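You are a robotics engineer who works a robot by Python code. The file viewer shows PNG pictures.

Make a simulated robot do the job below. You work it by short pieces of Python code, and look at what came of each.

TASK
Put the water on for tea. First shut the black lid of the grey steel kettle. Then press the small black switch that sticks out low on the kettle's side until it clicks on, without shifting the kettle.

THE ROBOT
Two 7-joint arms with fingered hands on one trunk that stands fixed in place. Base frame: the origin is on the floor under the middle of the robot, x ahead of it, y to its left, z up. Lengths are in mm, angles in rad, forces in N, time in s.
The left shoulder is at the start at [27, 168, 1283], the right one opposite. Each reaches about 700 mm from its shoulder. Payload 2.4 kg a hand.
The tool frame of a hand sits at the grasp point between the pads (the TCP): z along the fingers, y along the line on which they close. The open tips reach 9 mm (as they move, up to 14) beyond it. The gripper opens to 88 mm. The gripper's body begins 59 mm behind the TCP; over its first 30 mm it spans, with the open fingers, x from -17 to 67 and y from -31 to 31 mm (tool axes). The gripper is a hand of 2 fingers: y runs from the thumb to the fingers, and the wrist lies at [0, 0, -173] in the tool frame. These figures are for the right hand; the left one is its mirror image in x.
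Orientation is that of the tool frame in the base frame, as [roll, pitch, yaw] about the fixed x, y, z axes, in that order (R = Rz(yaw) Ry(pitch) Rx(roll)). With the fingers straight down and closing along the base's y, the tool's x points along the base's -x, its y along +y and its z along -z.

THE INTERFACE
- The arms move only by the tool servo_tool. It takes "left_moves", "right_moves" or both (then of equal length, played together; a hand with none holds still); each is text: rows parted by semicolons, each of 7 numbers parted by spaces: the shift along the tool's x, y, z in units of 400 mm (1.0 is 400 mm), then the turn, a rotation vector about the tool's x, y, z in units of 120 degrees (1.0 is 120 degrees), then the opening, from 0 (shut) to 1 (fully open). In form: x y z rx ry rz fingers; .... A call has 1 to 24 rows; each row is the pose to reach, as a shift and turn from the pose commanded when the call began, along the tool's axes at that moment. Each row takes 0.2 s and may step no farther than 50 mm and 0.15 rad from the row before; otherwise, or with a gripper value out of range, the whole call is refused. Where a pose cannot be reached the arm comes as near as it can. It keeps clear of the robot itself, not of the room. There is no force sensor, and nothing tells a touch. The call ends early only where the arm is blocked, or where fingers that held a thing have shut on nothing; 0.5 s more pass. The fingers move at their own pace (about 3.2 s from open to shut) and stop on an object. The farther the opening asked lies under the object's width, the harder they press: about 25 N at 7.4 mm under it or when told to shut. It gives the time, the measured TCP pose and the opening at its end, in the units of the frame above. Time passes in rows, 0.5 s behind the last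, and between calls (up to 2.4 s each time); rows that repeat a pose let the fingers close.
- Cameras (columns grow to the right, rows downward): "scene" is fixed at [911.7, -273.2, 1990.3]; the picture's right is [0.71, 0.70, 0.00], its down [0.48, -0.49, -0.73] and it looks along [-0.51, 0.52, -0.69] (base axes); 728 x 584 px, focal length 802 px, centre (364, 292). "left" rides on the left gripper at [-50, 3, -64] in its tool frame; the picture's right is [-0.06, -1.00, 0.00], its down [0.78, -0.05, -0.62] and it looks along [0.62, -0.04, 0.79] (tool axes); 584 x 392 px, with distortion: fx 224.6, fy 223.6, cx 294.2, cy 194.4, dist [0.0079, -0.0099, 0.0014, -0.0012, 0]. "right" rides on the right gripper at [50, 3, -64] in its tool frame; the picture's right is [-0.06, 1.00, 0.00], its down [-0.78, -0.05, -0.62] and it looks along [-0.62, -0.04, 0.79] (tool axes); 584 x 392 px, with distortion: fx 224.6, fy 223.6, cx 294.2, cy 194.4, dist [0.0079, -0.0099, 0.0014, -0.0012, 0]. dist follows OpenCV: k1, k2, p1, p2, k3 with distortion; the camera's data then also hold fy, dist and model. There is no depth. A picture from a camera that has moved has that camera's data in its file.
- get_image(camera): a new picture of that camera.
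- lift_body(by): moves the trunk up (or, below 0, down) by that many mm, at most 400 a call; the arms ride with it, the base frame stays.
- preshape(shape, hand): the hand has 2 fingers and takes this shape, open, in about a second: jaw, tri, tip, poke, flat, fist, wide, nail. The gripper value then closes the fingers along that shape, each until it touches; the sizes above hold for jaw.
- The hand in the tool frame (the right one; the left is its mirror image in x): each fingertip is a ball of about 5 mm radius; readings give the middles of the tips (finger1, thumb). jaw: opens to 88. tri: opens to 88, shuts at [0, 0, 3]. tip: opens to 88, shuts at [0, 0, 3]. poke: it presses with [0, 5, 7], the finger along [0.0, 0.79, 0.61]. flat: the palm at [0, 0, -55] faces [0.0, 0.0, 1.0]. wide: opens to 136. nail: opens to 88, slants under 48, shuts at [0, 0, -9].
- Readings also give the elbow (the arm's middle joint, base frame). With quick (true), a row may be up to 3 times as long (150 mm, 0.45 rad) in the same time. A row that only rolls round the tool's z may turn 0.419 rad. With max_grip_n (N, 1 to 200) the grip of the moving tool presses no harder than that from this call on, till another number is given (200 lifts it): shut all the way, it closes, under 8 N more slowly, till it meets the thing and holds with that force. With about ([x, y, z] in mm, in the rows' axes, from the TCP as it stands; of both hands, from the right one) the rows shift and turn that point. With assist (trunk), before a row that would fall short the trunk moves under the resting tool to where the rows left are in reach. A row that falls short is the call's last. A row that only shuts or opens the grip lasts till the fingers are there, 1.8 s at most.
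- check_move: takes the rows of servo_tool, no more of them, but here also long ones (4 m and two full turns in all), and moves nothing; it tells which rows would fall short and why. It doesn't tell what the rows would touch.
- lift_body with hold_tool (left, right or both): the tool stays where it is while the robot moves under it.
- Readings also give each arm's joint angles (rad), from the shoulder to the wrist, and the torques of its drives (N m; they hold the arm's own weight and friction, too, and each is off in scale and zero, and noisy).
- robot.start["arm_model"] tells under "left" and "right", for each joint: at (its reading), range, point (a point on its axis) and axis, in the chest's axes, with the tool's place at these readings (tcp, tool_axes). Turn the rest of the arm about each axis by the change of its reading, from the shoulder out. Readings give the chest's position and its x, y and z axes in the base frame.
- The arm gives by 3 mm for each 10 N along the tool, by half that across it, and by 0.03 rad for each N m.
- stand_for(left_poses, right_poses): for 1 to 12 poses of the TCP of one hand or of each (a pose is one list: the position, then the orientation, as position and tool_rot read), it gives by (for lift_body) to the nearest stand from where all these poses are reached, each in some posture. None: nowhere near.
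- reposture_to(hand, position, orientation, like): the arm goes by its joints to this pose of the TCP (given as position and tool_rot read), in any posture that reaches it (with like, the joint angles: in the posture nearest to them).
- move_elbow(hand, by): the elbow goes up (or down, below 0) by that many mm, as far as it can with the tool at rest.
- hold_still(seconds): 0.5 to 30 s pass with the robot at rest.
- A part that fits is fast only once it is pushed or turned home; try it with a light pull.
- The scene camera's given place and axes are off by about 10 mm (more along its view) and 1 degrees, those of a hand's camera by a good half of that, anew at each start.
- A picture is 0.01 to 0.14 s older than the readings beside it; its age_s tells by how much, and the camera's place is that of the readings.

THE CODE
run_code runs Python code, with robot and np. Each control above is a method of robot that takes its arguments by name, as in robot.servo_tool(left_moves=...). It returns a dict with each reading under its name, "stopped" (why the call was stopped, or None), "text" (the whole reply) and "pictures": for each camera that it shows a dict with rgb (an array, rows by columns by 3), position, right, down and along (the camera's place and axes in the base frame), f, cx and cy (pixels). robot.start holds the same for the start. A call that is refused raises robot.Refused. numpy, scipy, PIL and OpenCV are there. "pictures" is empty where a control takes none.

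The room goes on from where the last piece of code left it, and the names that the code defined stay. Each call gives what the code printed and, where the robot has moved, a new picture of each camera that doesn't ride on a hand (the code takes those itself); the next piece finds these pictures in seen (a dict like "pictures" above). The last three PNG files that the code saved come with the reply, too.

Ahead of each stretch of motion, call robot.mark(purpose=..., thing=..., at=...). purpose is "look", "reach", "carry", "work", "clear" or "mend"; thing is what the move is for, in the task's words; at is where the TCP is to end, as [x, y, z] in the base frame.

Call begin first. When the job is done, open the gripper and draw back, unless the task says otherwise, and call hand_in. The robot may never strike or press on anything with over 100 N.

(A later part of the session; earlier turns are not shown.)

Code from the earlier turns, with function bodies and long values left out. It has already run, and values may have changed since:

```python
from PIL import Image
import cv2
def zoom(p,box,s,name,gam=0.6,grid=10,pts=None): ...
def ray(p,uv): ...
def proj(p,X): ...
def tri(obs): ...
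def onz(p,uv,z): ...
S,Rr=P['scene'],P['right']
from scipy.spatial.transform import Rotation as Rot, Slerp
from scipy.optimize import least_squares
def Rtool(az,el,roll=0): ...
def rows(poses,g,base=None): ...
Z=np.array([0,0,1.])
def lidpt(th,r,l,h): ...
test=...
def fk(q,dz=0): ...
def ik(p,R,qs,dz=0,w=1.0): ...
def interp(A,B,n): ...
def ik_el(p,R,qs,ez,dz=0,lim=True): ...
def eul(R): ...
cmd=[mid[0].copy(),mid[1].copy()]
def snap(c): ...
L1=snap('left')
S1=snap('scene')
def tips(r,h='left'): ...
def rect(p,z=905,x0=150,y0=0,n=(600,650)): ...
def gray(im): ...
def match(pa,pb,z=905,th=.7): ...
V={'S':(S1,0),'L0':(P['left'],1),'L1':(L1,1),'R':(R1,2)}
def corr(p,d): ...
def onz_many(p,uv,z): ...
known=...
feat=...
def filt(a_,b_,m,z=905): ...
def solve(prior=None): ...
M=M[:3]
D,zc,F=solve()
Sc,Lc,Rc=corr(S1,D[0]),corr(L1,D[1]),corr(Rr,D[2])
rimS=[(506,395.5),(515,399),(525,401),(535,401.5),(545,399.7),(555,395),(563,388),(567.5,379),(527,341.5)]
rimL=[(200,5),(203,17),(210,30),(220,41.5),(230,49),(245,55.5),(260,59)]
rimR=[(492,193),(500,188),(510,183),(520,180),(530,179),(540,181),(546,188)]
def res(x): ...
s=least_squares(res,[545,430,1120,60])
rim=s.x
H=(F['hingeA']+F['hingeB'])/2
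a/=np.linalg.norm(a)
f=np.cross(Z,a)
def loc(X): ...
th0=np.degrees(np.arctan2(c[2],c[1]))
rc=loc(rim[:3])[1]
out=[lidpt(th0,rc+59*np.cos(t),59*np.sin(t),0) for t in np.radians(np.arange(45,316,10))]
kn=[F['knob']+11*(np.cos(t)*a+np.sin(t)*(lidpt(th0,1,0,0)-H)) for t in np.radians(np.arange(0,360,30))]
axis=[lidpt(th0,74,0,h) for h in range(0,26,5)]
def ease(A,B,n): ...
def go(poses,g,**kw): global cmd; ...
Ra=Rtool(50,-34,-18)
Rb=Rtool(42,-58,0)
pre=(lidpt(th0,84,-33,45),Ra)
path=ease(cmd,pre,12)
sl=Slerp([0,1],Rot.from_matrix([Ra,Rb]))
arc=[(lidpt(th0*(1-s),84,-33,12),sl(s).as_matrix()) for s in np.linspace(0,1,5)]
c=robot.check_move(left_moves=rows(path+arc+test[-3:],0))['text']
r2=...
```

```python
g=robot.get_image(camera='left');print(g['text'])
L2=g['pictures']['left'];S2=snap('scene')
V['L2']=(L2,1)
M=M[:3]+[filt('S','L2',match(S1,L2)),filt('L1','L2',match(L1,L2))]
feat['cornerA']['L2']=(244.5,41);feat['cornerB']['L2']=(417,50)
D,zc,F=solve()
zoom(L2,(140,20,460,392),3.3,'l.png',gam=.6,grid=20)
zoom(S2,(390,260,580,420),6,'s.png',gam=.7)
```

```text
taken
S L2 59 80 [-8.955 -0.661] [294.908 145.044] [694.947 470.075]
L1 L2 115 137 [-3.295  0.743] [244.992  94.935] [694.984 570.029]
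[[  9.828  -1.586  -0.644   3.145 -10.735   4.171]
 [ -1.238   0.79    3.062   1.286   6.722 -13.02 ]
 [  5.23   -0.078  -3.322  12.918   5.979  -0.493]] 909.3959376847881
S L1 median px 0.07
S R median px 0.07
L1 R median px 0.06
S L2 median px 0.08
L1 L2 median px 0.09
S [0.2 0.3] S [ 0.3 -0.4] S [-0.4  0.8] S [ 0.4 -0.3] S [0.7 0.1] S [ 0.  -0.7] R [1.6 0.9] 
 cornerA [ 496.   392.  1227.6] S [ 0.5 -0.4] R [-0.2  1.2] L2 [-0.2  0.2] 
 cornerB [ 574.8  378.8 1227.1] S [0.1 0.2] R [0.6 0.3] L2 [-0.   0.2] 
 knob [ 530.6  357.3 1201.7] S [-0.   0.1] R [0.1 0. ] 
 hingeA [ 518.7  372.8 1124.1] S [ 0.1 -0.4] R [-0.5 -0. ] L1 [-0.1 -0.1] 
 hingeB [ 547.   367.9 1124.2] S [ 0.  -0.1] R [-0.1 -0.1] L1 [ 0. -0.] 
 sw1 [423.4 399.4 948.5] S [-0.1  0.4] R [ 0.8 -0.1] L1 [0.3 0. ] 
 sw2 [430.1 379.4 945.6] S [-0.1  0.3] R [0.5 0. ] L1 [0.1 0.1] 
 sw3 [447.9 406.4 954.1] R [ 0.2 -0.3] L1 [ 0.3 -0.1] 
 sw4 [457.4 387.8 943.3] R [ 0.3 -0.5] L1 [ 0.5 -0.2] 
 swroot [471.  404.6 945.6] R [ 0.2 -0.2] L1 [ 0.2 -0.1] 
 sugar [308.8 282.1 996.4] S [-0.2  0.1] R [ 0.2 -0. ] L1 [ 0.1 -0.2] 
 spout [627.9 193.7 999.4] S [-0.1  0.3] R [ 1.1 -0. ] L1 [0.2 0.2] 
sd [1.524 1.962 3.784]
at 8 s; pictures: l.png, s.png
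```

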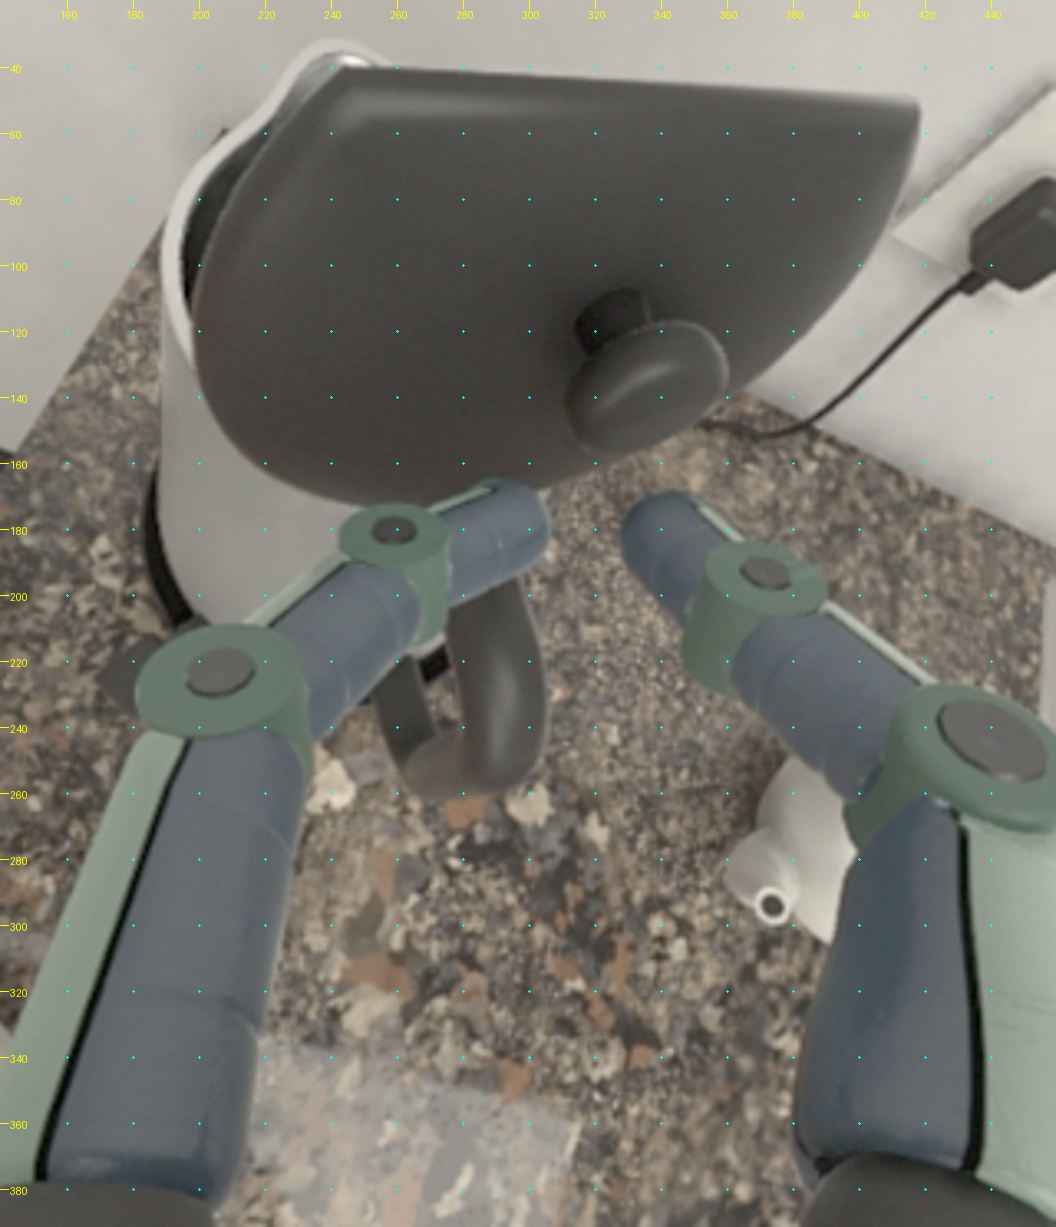

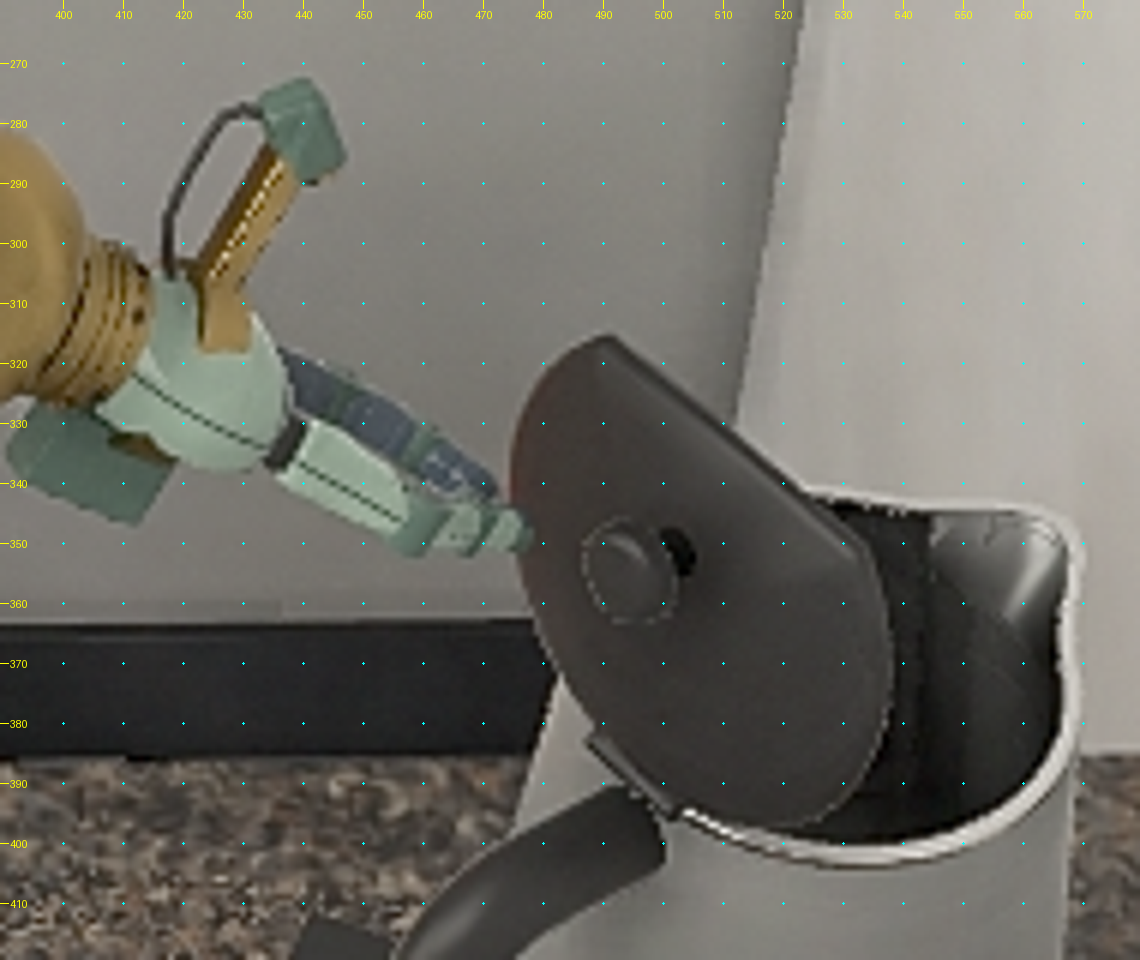

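```python
Sc,Lc,Rc=corr(S1,D[0]),corr(L1,D[1]),corr(Rr,D[2]);L2c=corr(L2,D[1])
rim=least_squares(res,[545,430,1120,60]).x
H=(F['hingeA']+F['hingeB'])/2;a=F['cornerB']-F['cornerA'];a[2]=0;a/=np.linalg.norm(a);f=np.cross(Z,a)
c=loc((F['cornerA']+F['cornerB'])/2);th0=np.degrees(np.arctan2(c[2],c[1]))
def lidloc(X,th):
    l=loc(X);t=np.radians(th);return np.array([l[0],l[1]*np.cos(t)+l[2]*np.sin(t),-l[1]*np.sin(t)+l[2]*np.cos(t)])
print(H,rim,th0)
kc,e=tri([(Sc,(494.3,354.5)),(Rc,(508.7,233.7)),(L2c,(335.5,137))]);print('knob centre',lidloc(kc,th0),e)
sb,e=tri([(Sc,(502.5,351.3)),(L2c,(324.5,115.5))]);print('stem base',lidloc(sb,th0),e)
p2=np.array(r2['left_position']);Rm=Rot.from_euler('xyz',r2['left_tool_rot']).as_matrix()
for n,uv,x in [('fPIP',(206,223),-9),('fDIP',(259,180),-7),('tPIP',(440,243),-10),('tDIP',(372,193),-8),('ftip',(294,179),0),('ttip',(341,184),0)]:
    o,d=ray(L2c,uv);o=Rm.T@(o-p2);d=Rm.T@d;print(n,(o+d*(x-o[0])/d[0]).round(1))
sph=[((0,5,3),5),((0,-6,3),5.5),((0,14,-6),8),((0,-15,-6),9),((0,27,-19),10),((0,-28,-20),11),((0,-20,-59),12),((0,20,-59),12),((-55,0,-68),15)]
for s in np.linspace(0,1,5):
    th=th0*(1-s);p=lidpt(th,84,-33,12);R=sl(s).as_matrix()
    LL=np.array([lidloc(p+R@np.array(c_),th) for c_,_ in sph]);rad=np.array([r_ for _,r_ in sph])
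    print(round(th),'height',(LL[:,2]-rad).round(),'knob',(np.linalg.norm(LL-lidloc(kc,th0),axis=1)-rad-12).round())
```

```text
[ 532.884  370.334 1124.106] [ 542.575  430.113 1121.132   57.163] 81.59078366634705
knob centre [-0.262 75.391 22.301] [0.6, 0.1, 0.6]
stem base [ 0.306 74.632  8.05 ] [0.0, 0.0]
fPIP [ -9.   20.2 -28.4]
fDIP [-7.  11.5 -8.1]
tPIP [-10.  -29.8 -31.3]
tDIP [ -8.  -20.8 -12.3]
ftip [0.  0.7 3.9]
ttip [  0.  -16.    2.7]
82 height [ 3.  6.  4. 13.  7. 27. 54. 39. 24.] knob [22. 12. 30.  5. 44.  9. 47. 63. 81.]
61 height [ 2.  7.  3. 15.  7. 31. 60. 43. 45.] knob [23. 12. 30.  3. 45.  5. 44. 62. 75.]
41 height [ 2.  6.  4. 14.  9. 30. 62. 46. 64.] knob [23. 12. 30.  2. 44.  2. 41. 60. 69.]
20 height [ 3.  5.  6. 12. 13. 26. 58. 49. 78.] knob [23. 12. 30.  2. 43.  1. 39. 58. 63.]
0 height [ 4.  4.  9.  8. 18. 18. 50. 50. 84.] knob [23. 13. 28.  3. 41.  2. 37. 55. 56.]
at 8 s; pictures: none, as the robot has not moved
```

```python
path=[(lidpt(th0,84,l,h),Ra) for l,h in [(-33.3,41),(-34,33),(-34.6,24),(-35,15)]]
ss=[.07,.15,.24,.33,.42,.51,.60,.69,.77,.84,.90,.945,.98,1.0]
path+=[(lidpt(th0*(1-s),84,-35,13-2.5*s),sl(s).as_matrix()) for s in ss]
c=robot.check_move(left_moves=rows(path,0))['text'];print(c)
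if 'fall short' not in c:
    robot.mark(purpose='work',thing='black lid of the kettle',at=path[-1][0].tolist())
    r3=go(path,0)
    L3=snap('left');R3=snap('right');S3=snap('scene')
    def outline(th): return [lidpt(th,60.5+59*np.cos(t),59*np.sin(t),0) for t in np.radians(np.arange(45,316,15))]+[lidpt(th,75.4,-.3,22.3)]
    zoom(L3,(0,0,584,392),2.2,'l.png',gam=.7,grid=50,pts=proj(corr(L3,D[1]),outline(0)))
    zoom(S3,(460,300,590,420),8,'s.png',gam=.6,pts=proj(Sc,outline(0)))
```

```text
every row is in reach
left fingertips at the last pose, as now bent (base frame): [[513.0, 461.0, 1131.0], [524.0, 448.0, 1132.0]]
stopped None cmd [ 512.3  459.  1134.6]
position [511.6, 458.6, 1138.1]
tool_rot [-3.136, 0.56, -2.402]
opening 2.5
fingertips [[-0.6, 1.5, 1.8], [0.0, -0.9, -0.4]]
joint angles [1.424, 1.014, -1.253, 1.1, -2.136, 1.285, -0.737]
joint torques [3.48, 1.62, 0.69, -0.21, 0.41, 0.54, 0.09]
elbow [189.4, 382.0, 1261.8]
at 12 s; pictures: scene, l.png, s.png
```

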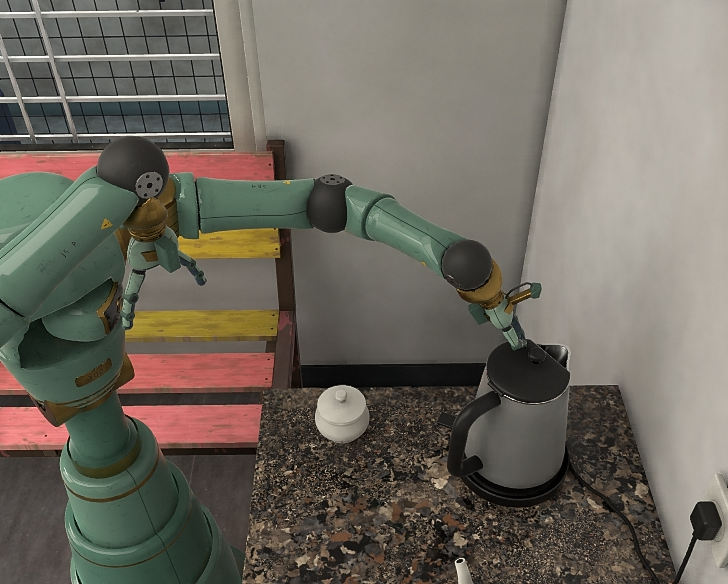

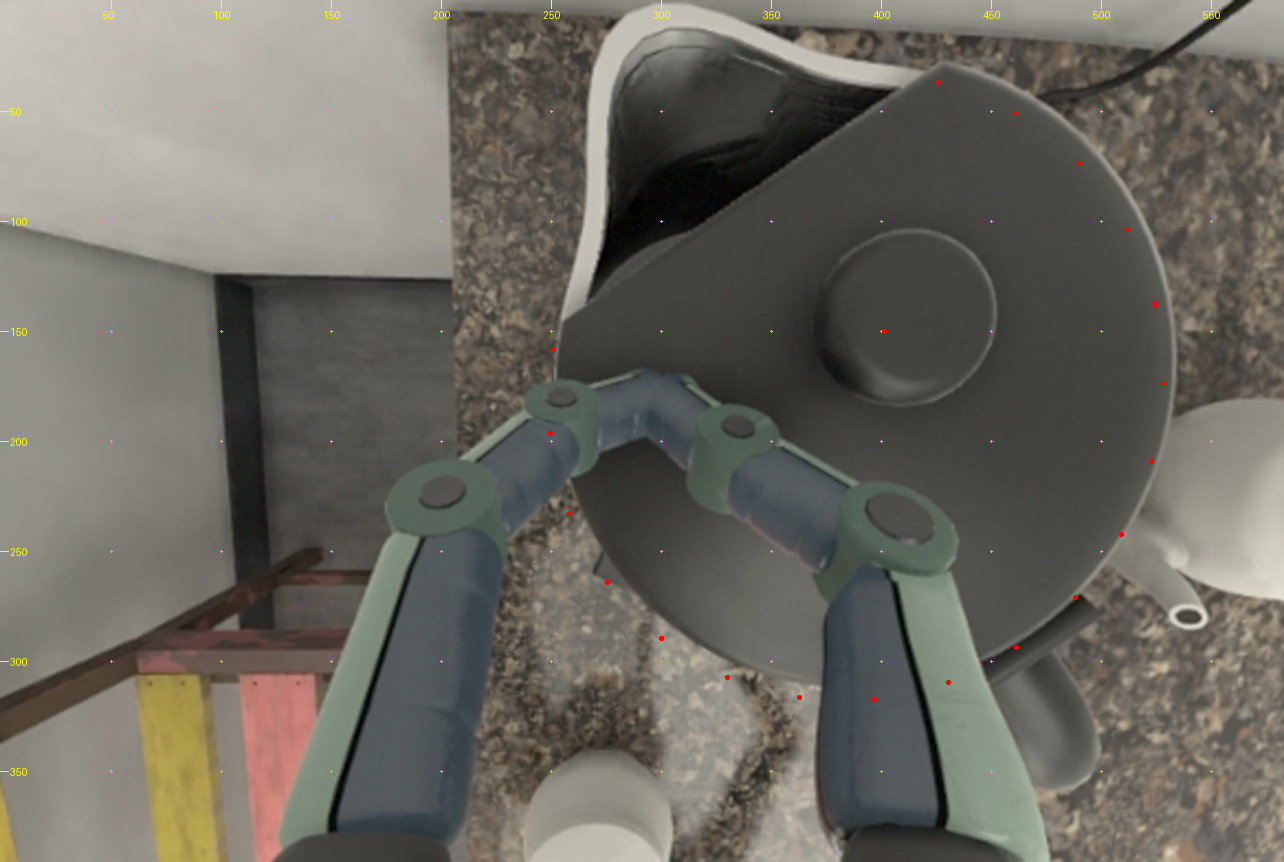

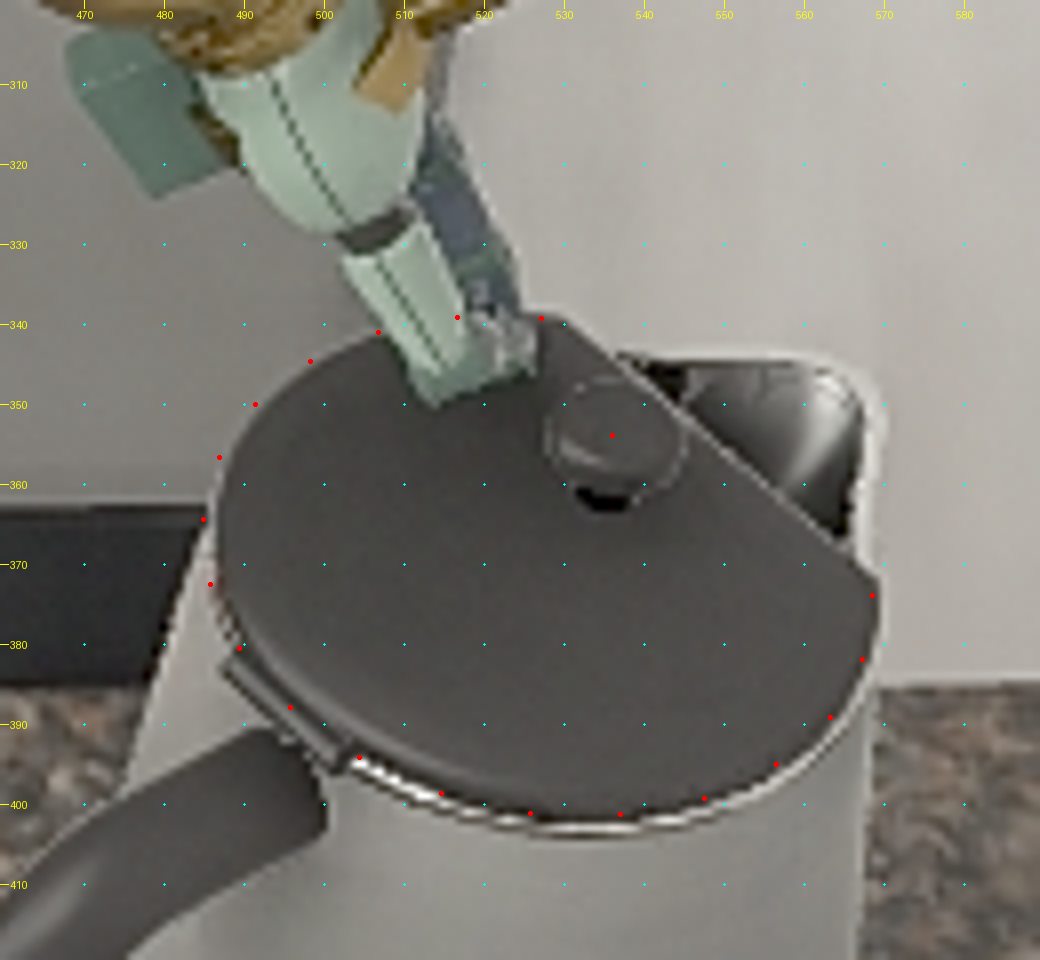

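```python
zoom(L3,(230,0,550,330),3.6,'l.png',gam=.6,grid=20)
zoom(R3,(400,100,584,260),6,'r.png',gam=.6,pts=proj(corr(R3,D[2]),outline(0)))
A=np.hstack([S1['rgb'][325:415,475:580],S3['rgb'][325:415,475:580]])
Image.fromarray((255*(A/255.)**.6).astype(np.uint8)).resize((210*8,90*8),Image.BICUBIC).save('s.png')
def jac(q):
    p=fk(q)[0];return np.array([(fk(q+1e-4*np.eye(7)[i])[0]-p)/1e-4 for i in range(7)])/1000
print(jac(np.array(r3['left_joint angles'])))
```

```text
[[ 0.144 -0.     0.483]
 [-0.284  0.501  0.05 ]
 [ 0.096 -0.031  0.26 ]
 [ 0.092 -0.301  0.06 ]
 [-0.002 -0.153 -0.065]
 [-0.159  0.029 -0.063]
 [-0.     0.    -0.   ]]
at 12 s; pictures: l.png, r.png, s.png
```

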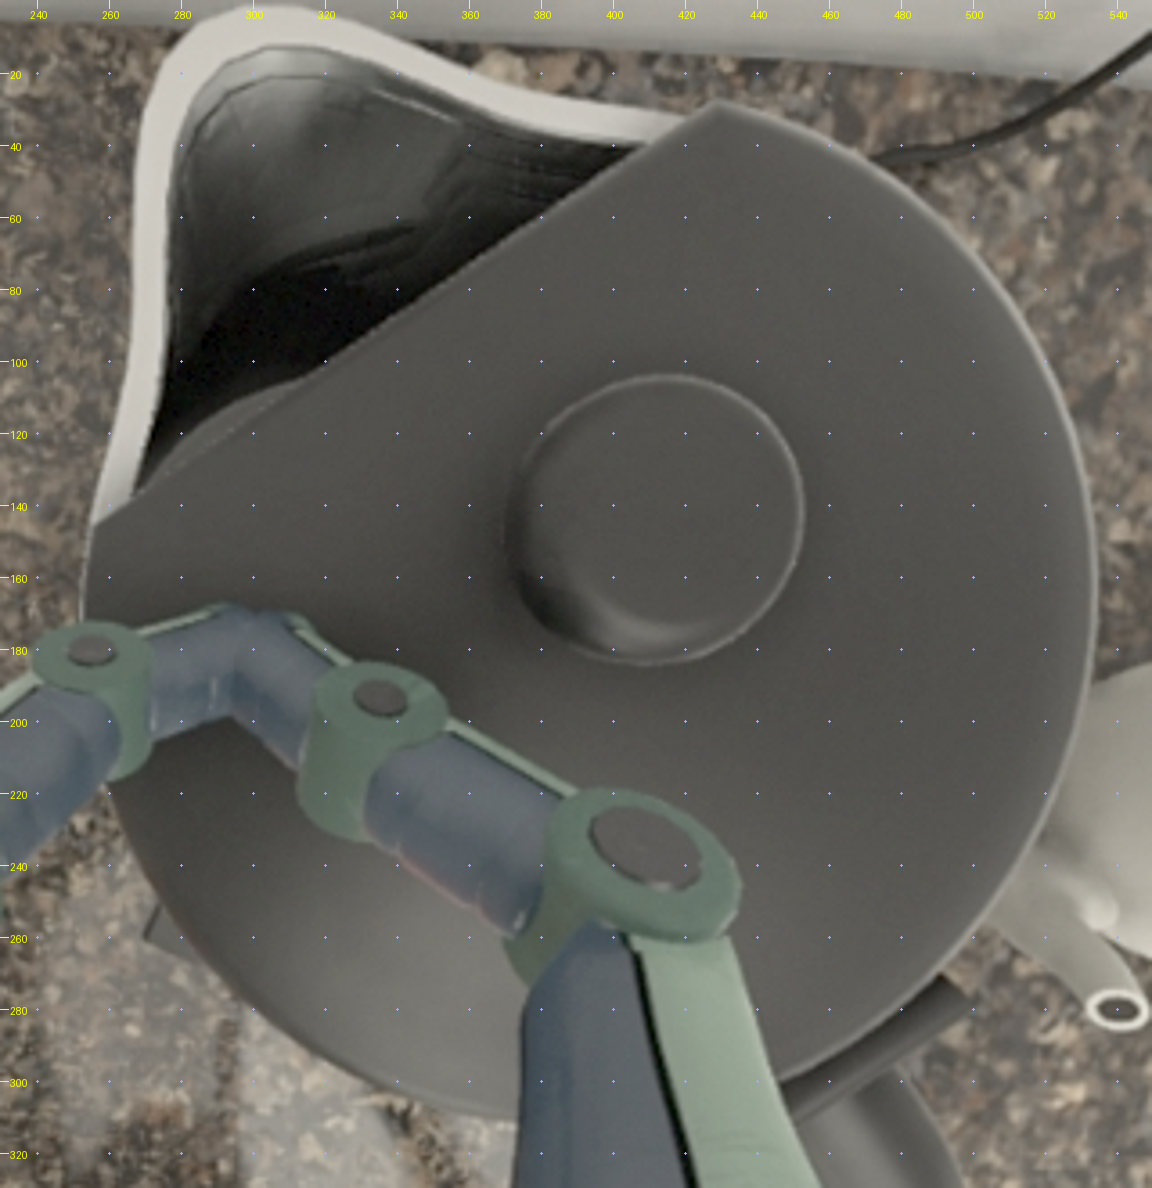

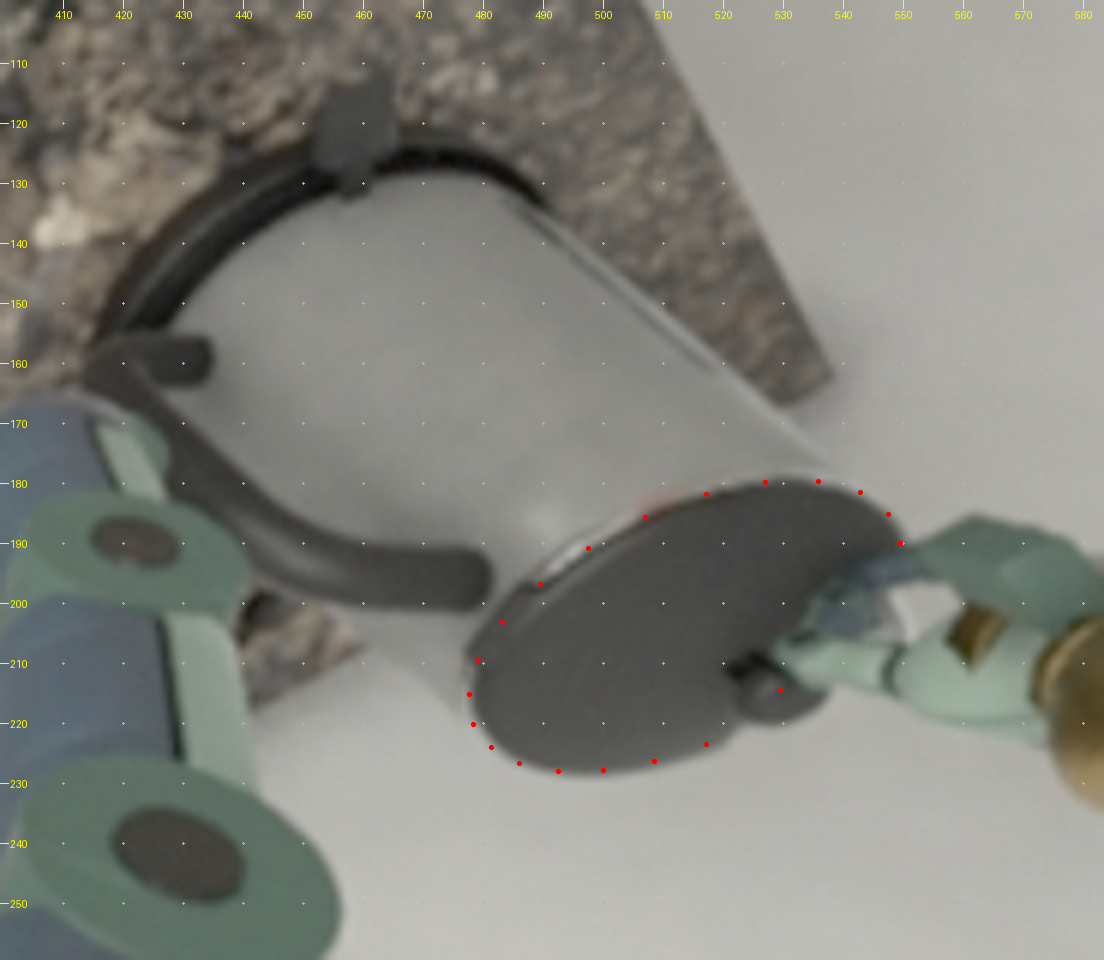

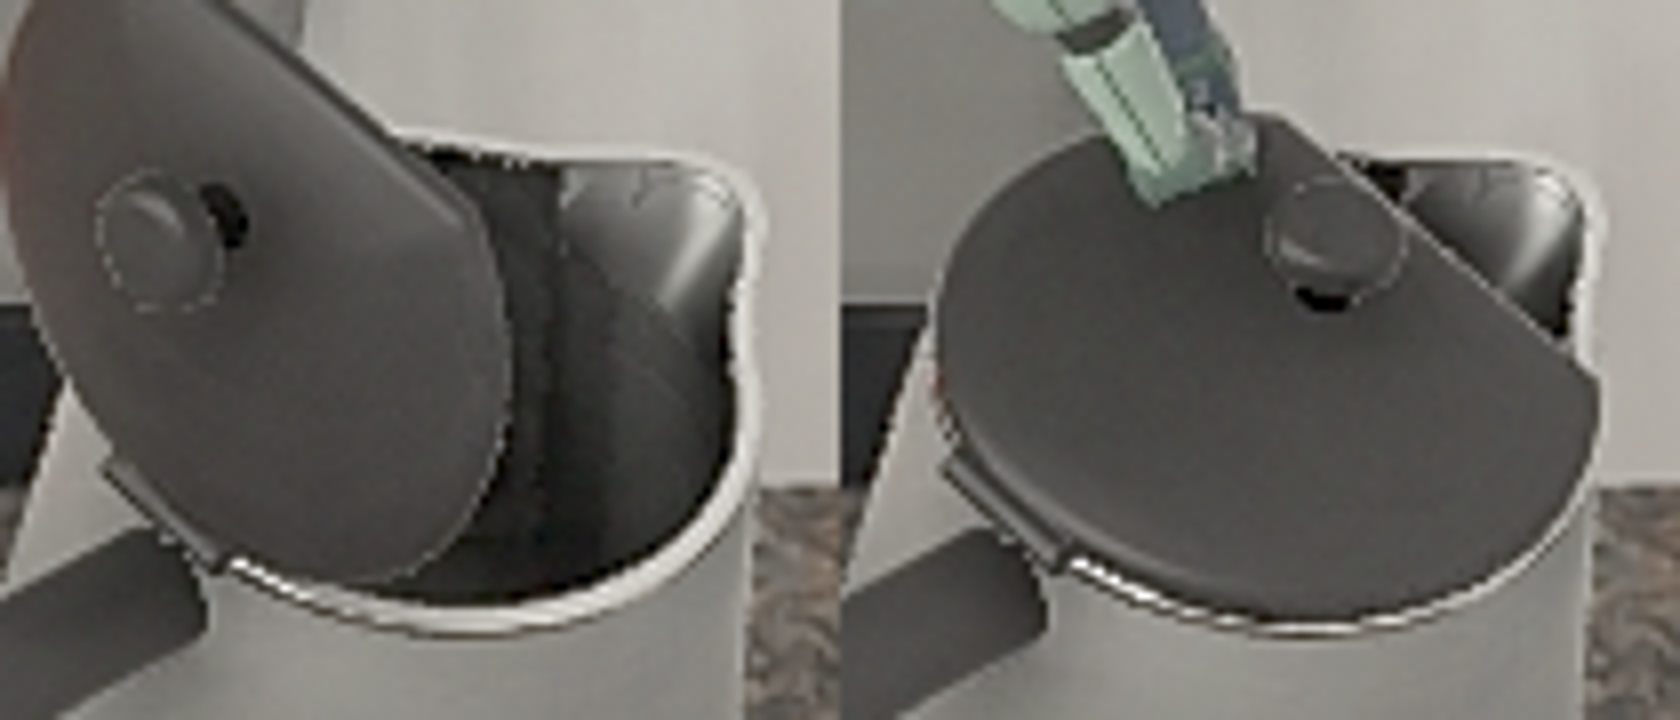

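```python
from scipy.interpolate import CubicSpline
swo=(F['sw1']+F['sw2'])/2;u=np.r_[rim[:2]-swo[:2],0];u/=np.linalg.norm(u);azs=np.degrees(np.arctan2(u[1],u[0]))
Rs=Rtool(azs,-55,0);hover=swo+9*u+[0,0,38]
def curve(W,Rend,n):
    W=np.array(W,float);d=np.r_[0,np.cumsum(np.linalg.norm(np.diff(W,axis=0),axis=1))];cs=CubicSpline(d/d[-1],W,bc_type='natural')
    s_=Slerp([0,1],Rot.from_matrix([cmd[1],Rend]));o=[]
    for k in range(1,n+1):
        s=k/n;s=s*s*(3-2*s);o.append((cs(s),s_(min(1,s*1.3)).as_matrix()))
    return o
path=curve([cmd[0],cmd[0]+[-4,-3,16],[482,436,1162],[444,402,1128],[432,391,1060],hover],Rs,16)
for p,R in path: print(p.round(),'radius',round(np.linalg.norm(p[:2]-rim[:2])),'cam',round(np.linalg.norm((p+R@[-67,0,-59])[:2]-rim[:2])),round((p+R@[-67,0,-59])[2]))
c=robot.check_move(left_moves=rows(path+[(hover-[0,0,50],Rs)],0))['text'];print(c)
if 'fall short' not in c:
    robot.mark(purpose='reach',thing='small black switch of the kettle',at=hover.tolist())
    r4=go(path,0)
    L4=snap('left');R4=snap('right');S4=snap('scene')
    swp=[F[k] for k in ['sw1','sw2','sw3','sw4','swroot']]
    zoom(L4,(0,0,584,392),2.2,'l.png',gam=.6,grid=50,pts=proj(corr(L4,D[1]),swp))
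    zoom(S4,(400,320,590,510),6,'s.png',gam=.6,pts=proj(Sc,tips(r4)))
    zoom(R4,(400,60,584,260),6,'r.png',gam=.6,pts=proj(corr(R4,D[2]),tips(r4)))
```

```text
[ 512.  459. 1138.] radius 42 cam 47 1223
[ 510.  457. 1146.] radius 42 cam 46 1231
[ 505.  453. 1155.] radius 44 cam 43 1241
[ 492.  444. 1162.] radius 52 cam 42 1247
[ 475.  431. 1161.] radius 67 cam 50 1247
[ 460.  417. 1151.] radius 84 cam 63 1237
[ 447.  405. 1135.] radius 98 cam 76 1221
[ 439.  397. 1114.] radius 109 cam 87 1200
[ 434.  393. 1090.] radius 115 cam 93 1177
[ 432.  391. 1067.] radius 117 cam 96 1153
[ 432.  391. 1045.] radius 117 cam 96 1131
[ 433.  391. 1025.] radius 117 cam 96 1112
[ 434.  392. 1009.] radius 116 cam 95 1095
[434. 392. 996.] radius 115 cam 94 1083
[435. 392. 988.] radius 114 cam 93 1075
[435. 392. 985.] radius 114 cam 93 1072
every row is in reach
left fingertips at the last pose, as now bent (base frame): [[436.0, 394.0, 933.0], [435.0, 391.0, 937.0]]
stopped None cmd [435.3 392.4 985. ]
position [435.9, 391.9, 984.9]
tool_rot [3.139, 0.608, -2.807]
opening 1.5
fingertips [[-0.1, 2.2, 3.1], [-0.1, -5.4, 0.7]]
joint angles [1.058, 1.276, -1.47, 1.635, -2.34, 0.777, -0.506]
joint torques [5.5, 4.37, 2.87, 0.22, -0.01, -0.08, 0.06]
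elbow [117.6, 420.0, 1231.4]
at 15 s; pictures: scene, l.png, s.png, r.png
```

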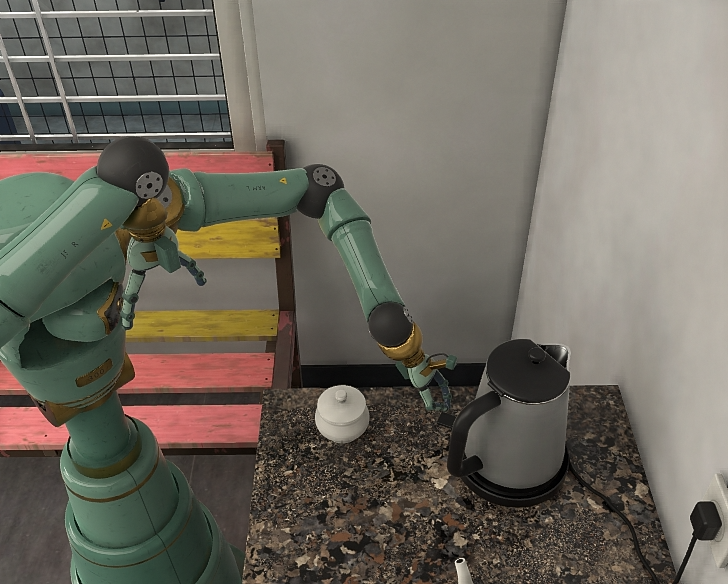

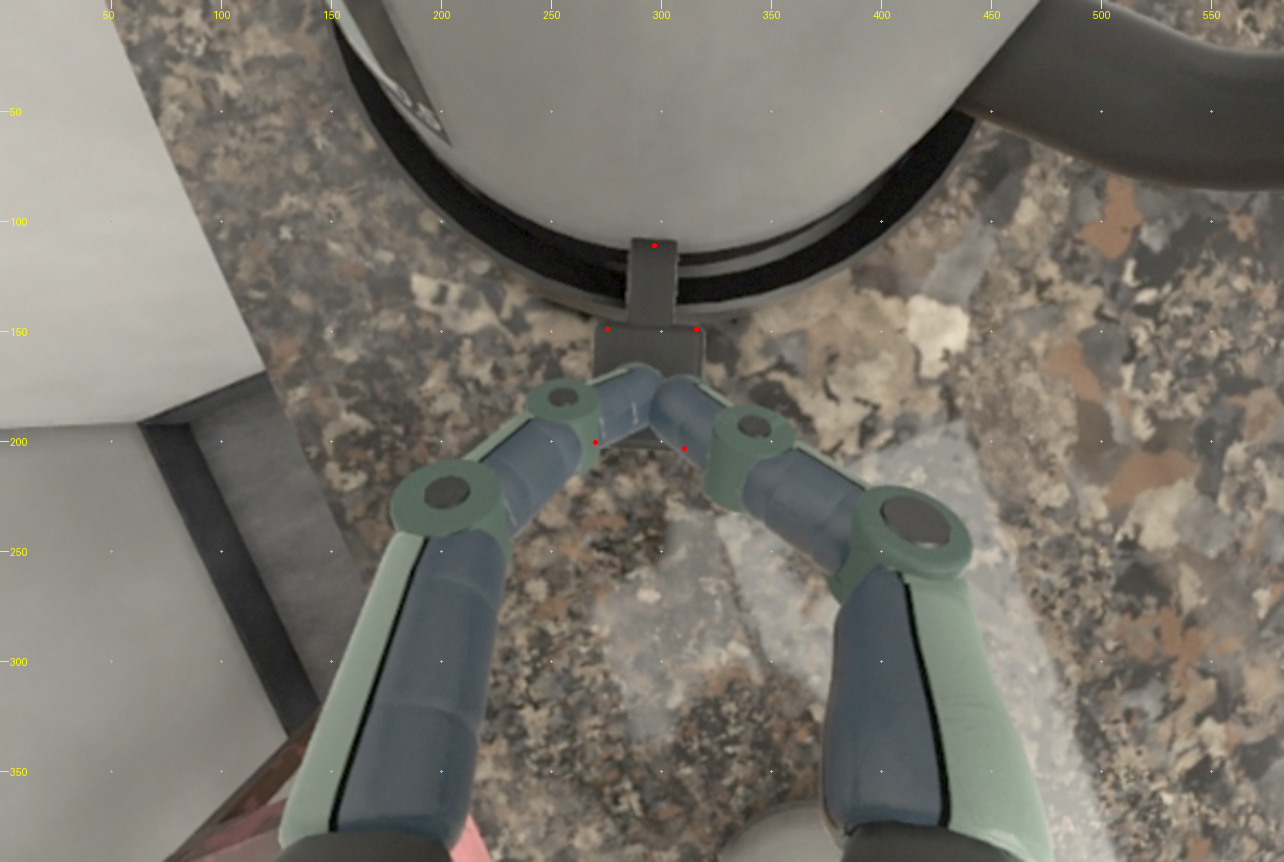

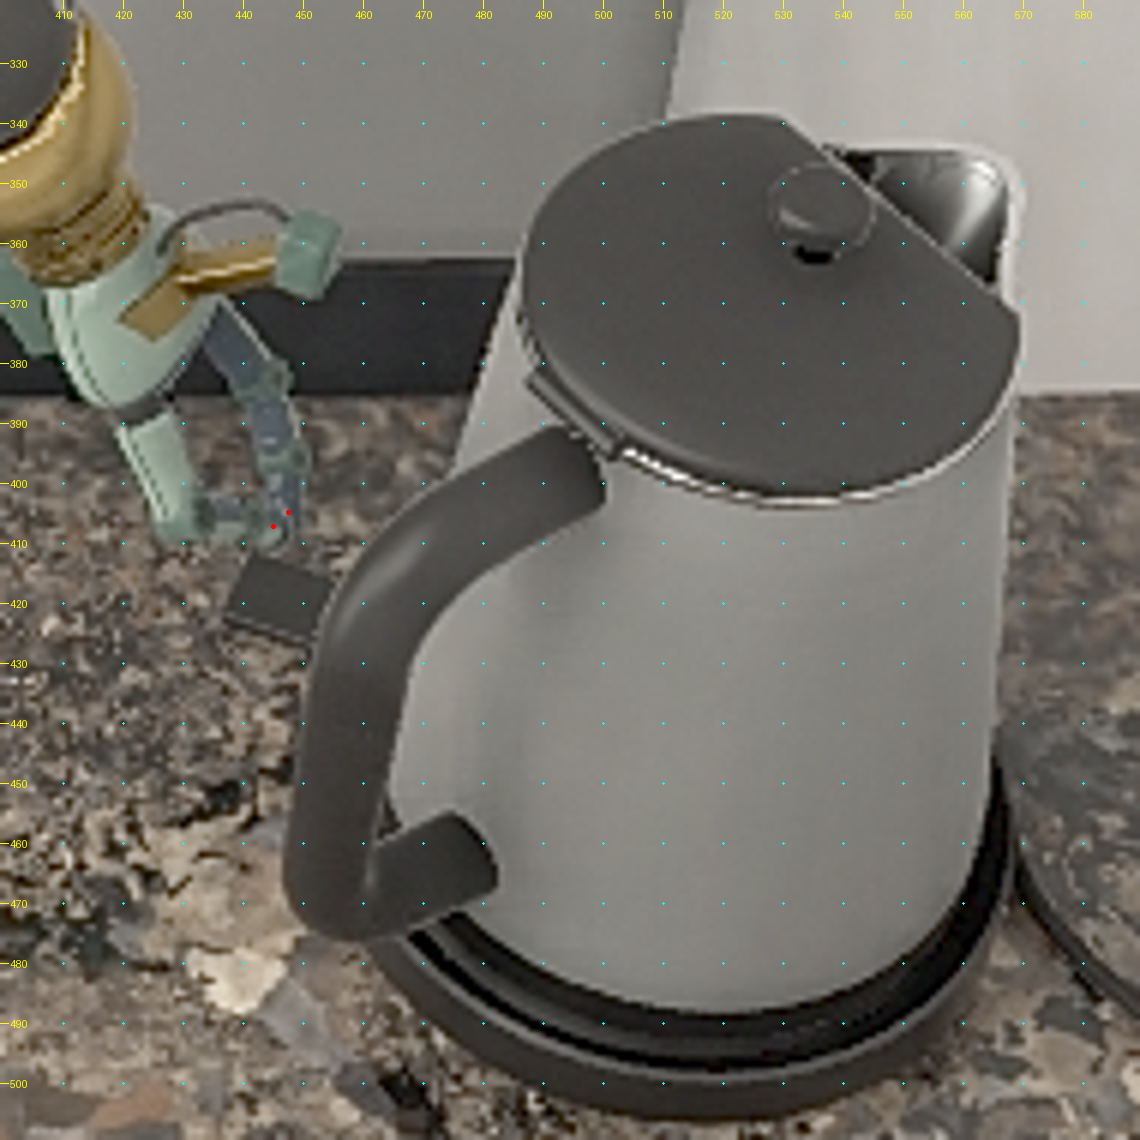

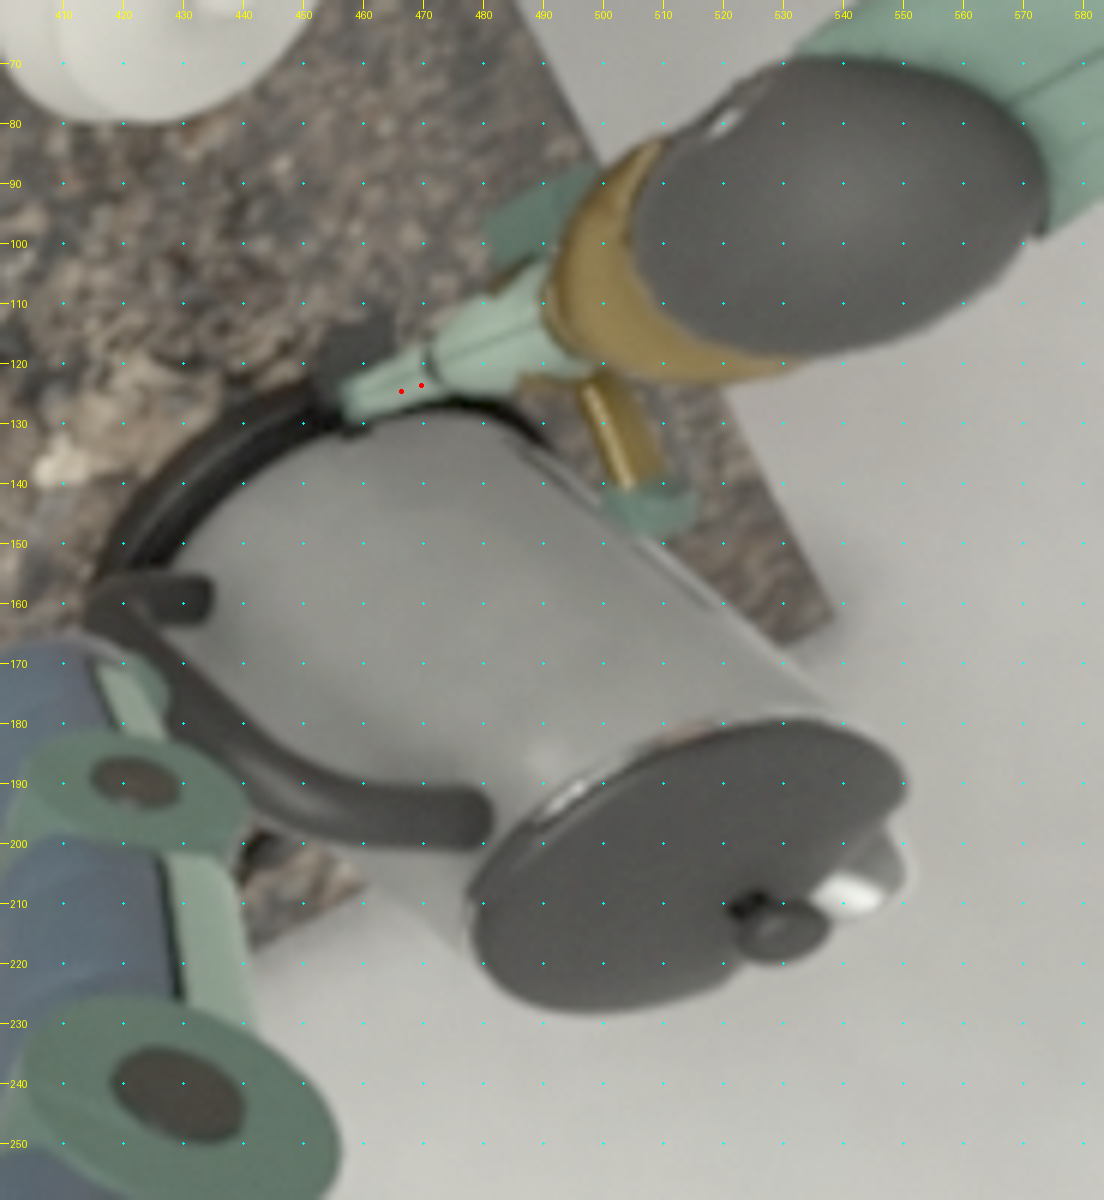

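```python
L4c=corr(L4,D[1])
print('root',tri([(L4c,(296.5,108.5)),(Rc,(458,132.5)),(Lc,(249.5,124.5))]))
for z in [944,948,952]: print(z,onz(L4c,(291,202.5),z).round(1),((onz(Sc,(442,411.5),z)+onz(Sc,(437,422),z))/2).round(1))
base_xy=hover+1.0*u
path=[(np.r_[base_xy[:2],z],Rs) for z in [981,973,965,959,955.5,953,950.7,949]]
robot.mark(purpose='work',thing='small black switch of the kettle',at=path[-1][0].tolist())
r5=go(path,0)
def views():
    L=snap('left');S_=snap('scene')
    zoom(L,(0,0,584,392),2.2,'l.png',gam=.6,grid=50,pts=proj(corr(L,D[1]),swp))
    A=np.hstack([S4['rgb'][325:515,405:585],S_['rgb'][325:515,405:585]])
    Image.fromarray((255*(A/255.)**.6).astype(np.uint8)).resize((360*5,190*5),Image.BICUBIC).save('s.png')
    g0=cv2.cvtColor(S4['rgb'],cv2.COLOR_RGB2GRAY)[335:382,490:578].astype(np.float32);g1=cv2.cvtColor(S_['rgb'],cv2.COLOR_RGB2GRAY)[335:382,490:578].astype(np.float32)
    print('kettle top shift px',cv2.findTransformECC(g0,g1,np.eye(2,3,dtype=np.float32),cv2.MOTION_TRANSLATION)[1][:,2])
    return L,S_
L5,S5=views()
```

```text
root (array([471.299, 404.853, 946.606]), [0.6, 0.6, 0.9])
944 [426.4 389.  944. ] [425. 392. 944.]
948 [426.7 389.3 948. ] [426.9 389.5 948. ]
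952 [427.  389.5 952. ] [428.8 386.9 952. ]
stopped None cmd [436.2 392.7 949. ]
position [435.8, 392.1, 949.8]
tool_rot [3.138, 0.61, -2.806]
opening 1.9
fingertips [[-0.1, 2.2, 3.1], [-0.1, -5.4, 0.7]]
joint angles [0.988, 1.213, -1.48, 1.541, -2.409, 0.698, -0.456]
joint torques [4.32, 3.3, 1.92, -0.15, 0.24, -0.06, 0.03]
elbow [126.5, 409.4, 1216.9]
kettle top shift px [-0.012 -0.025]
at 17 s; pictures: scene, l.png, s.png
```

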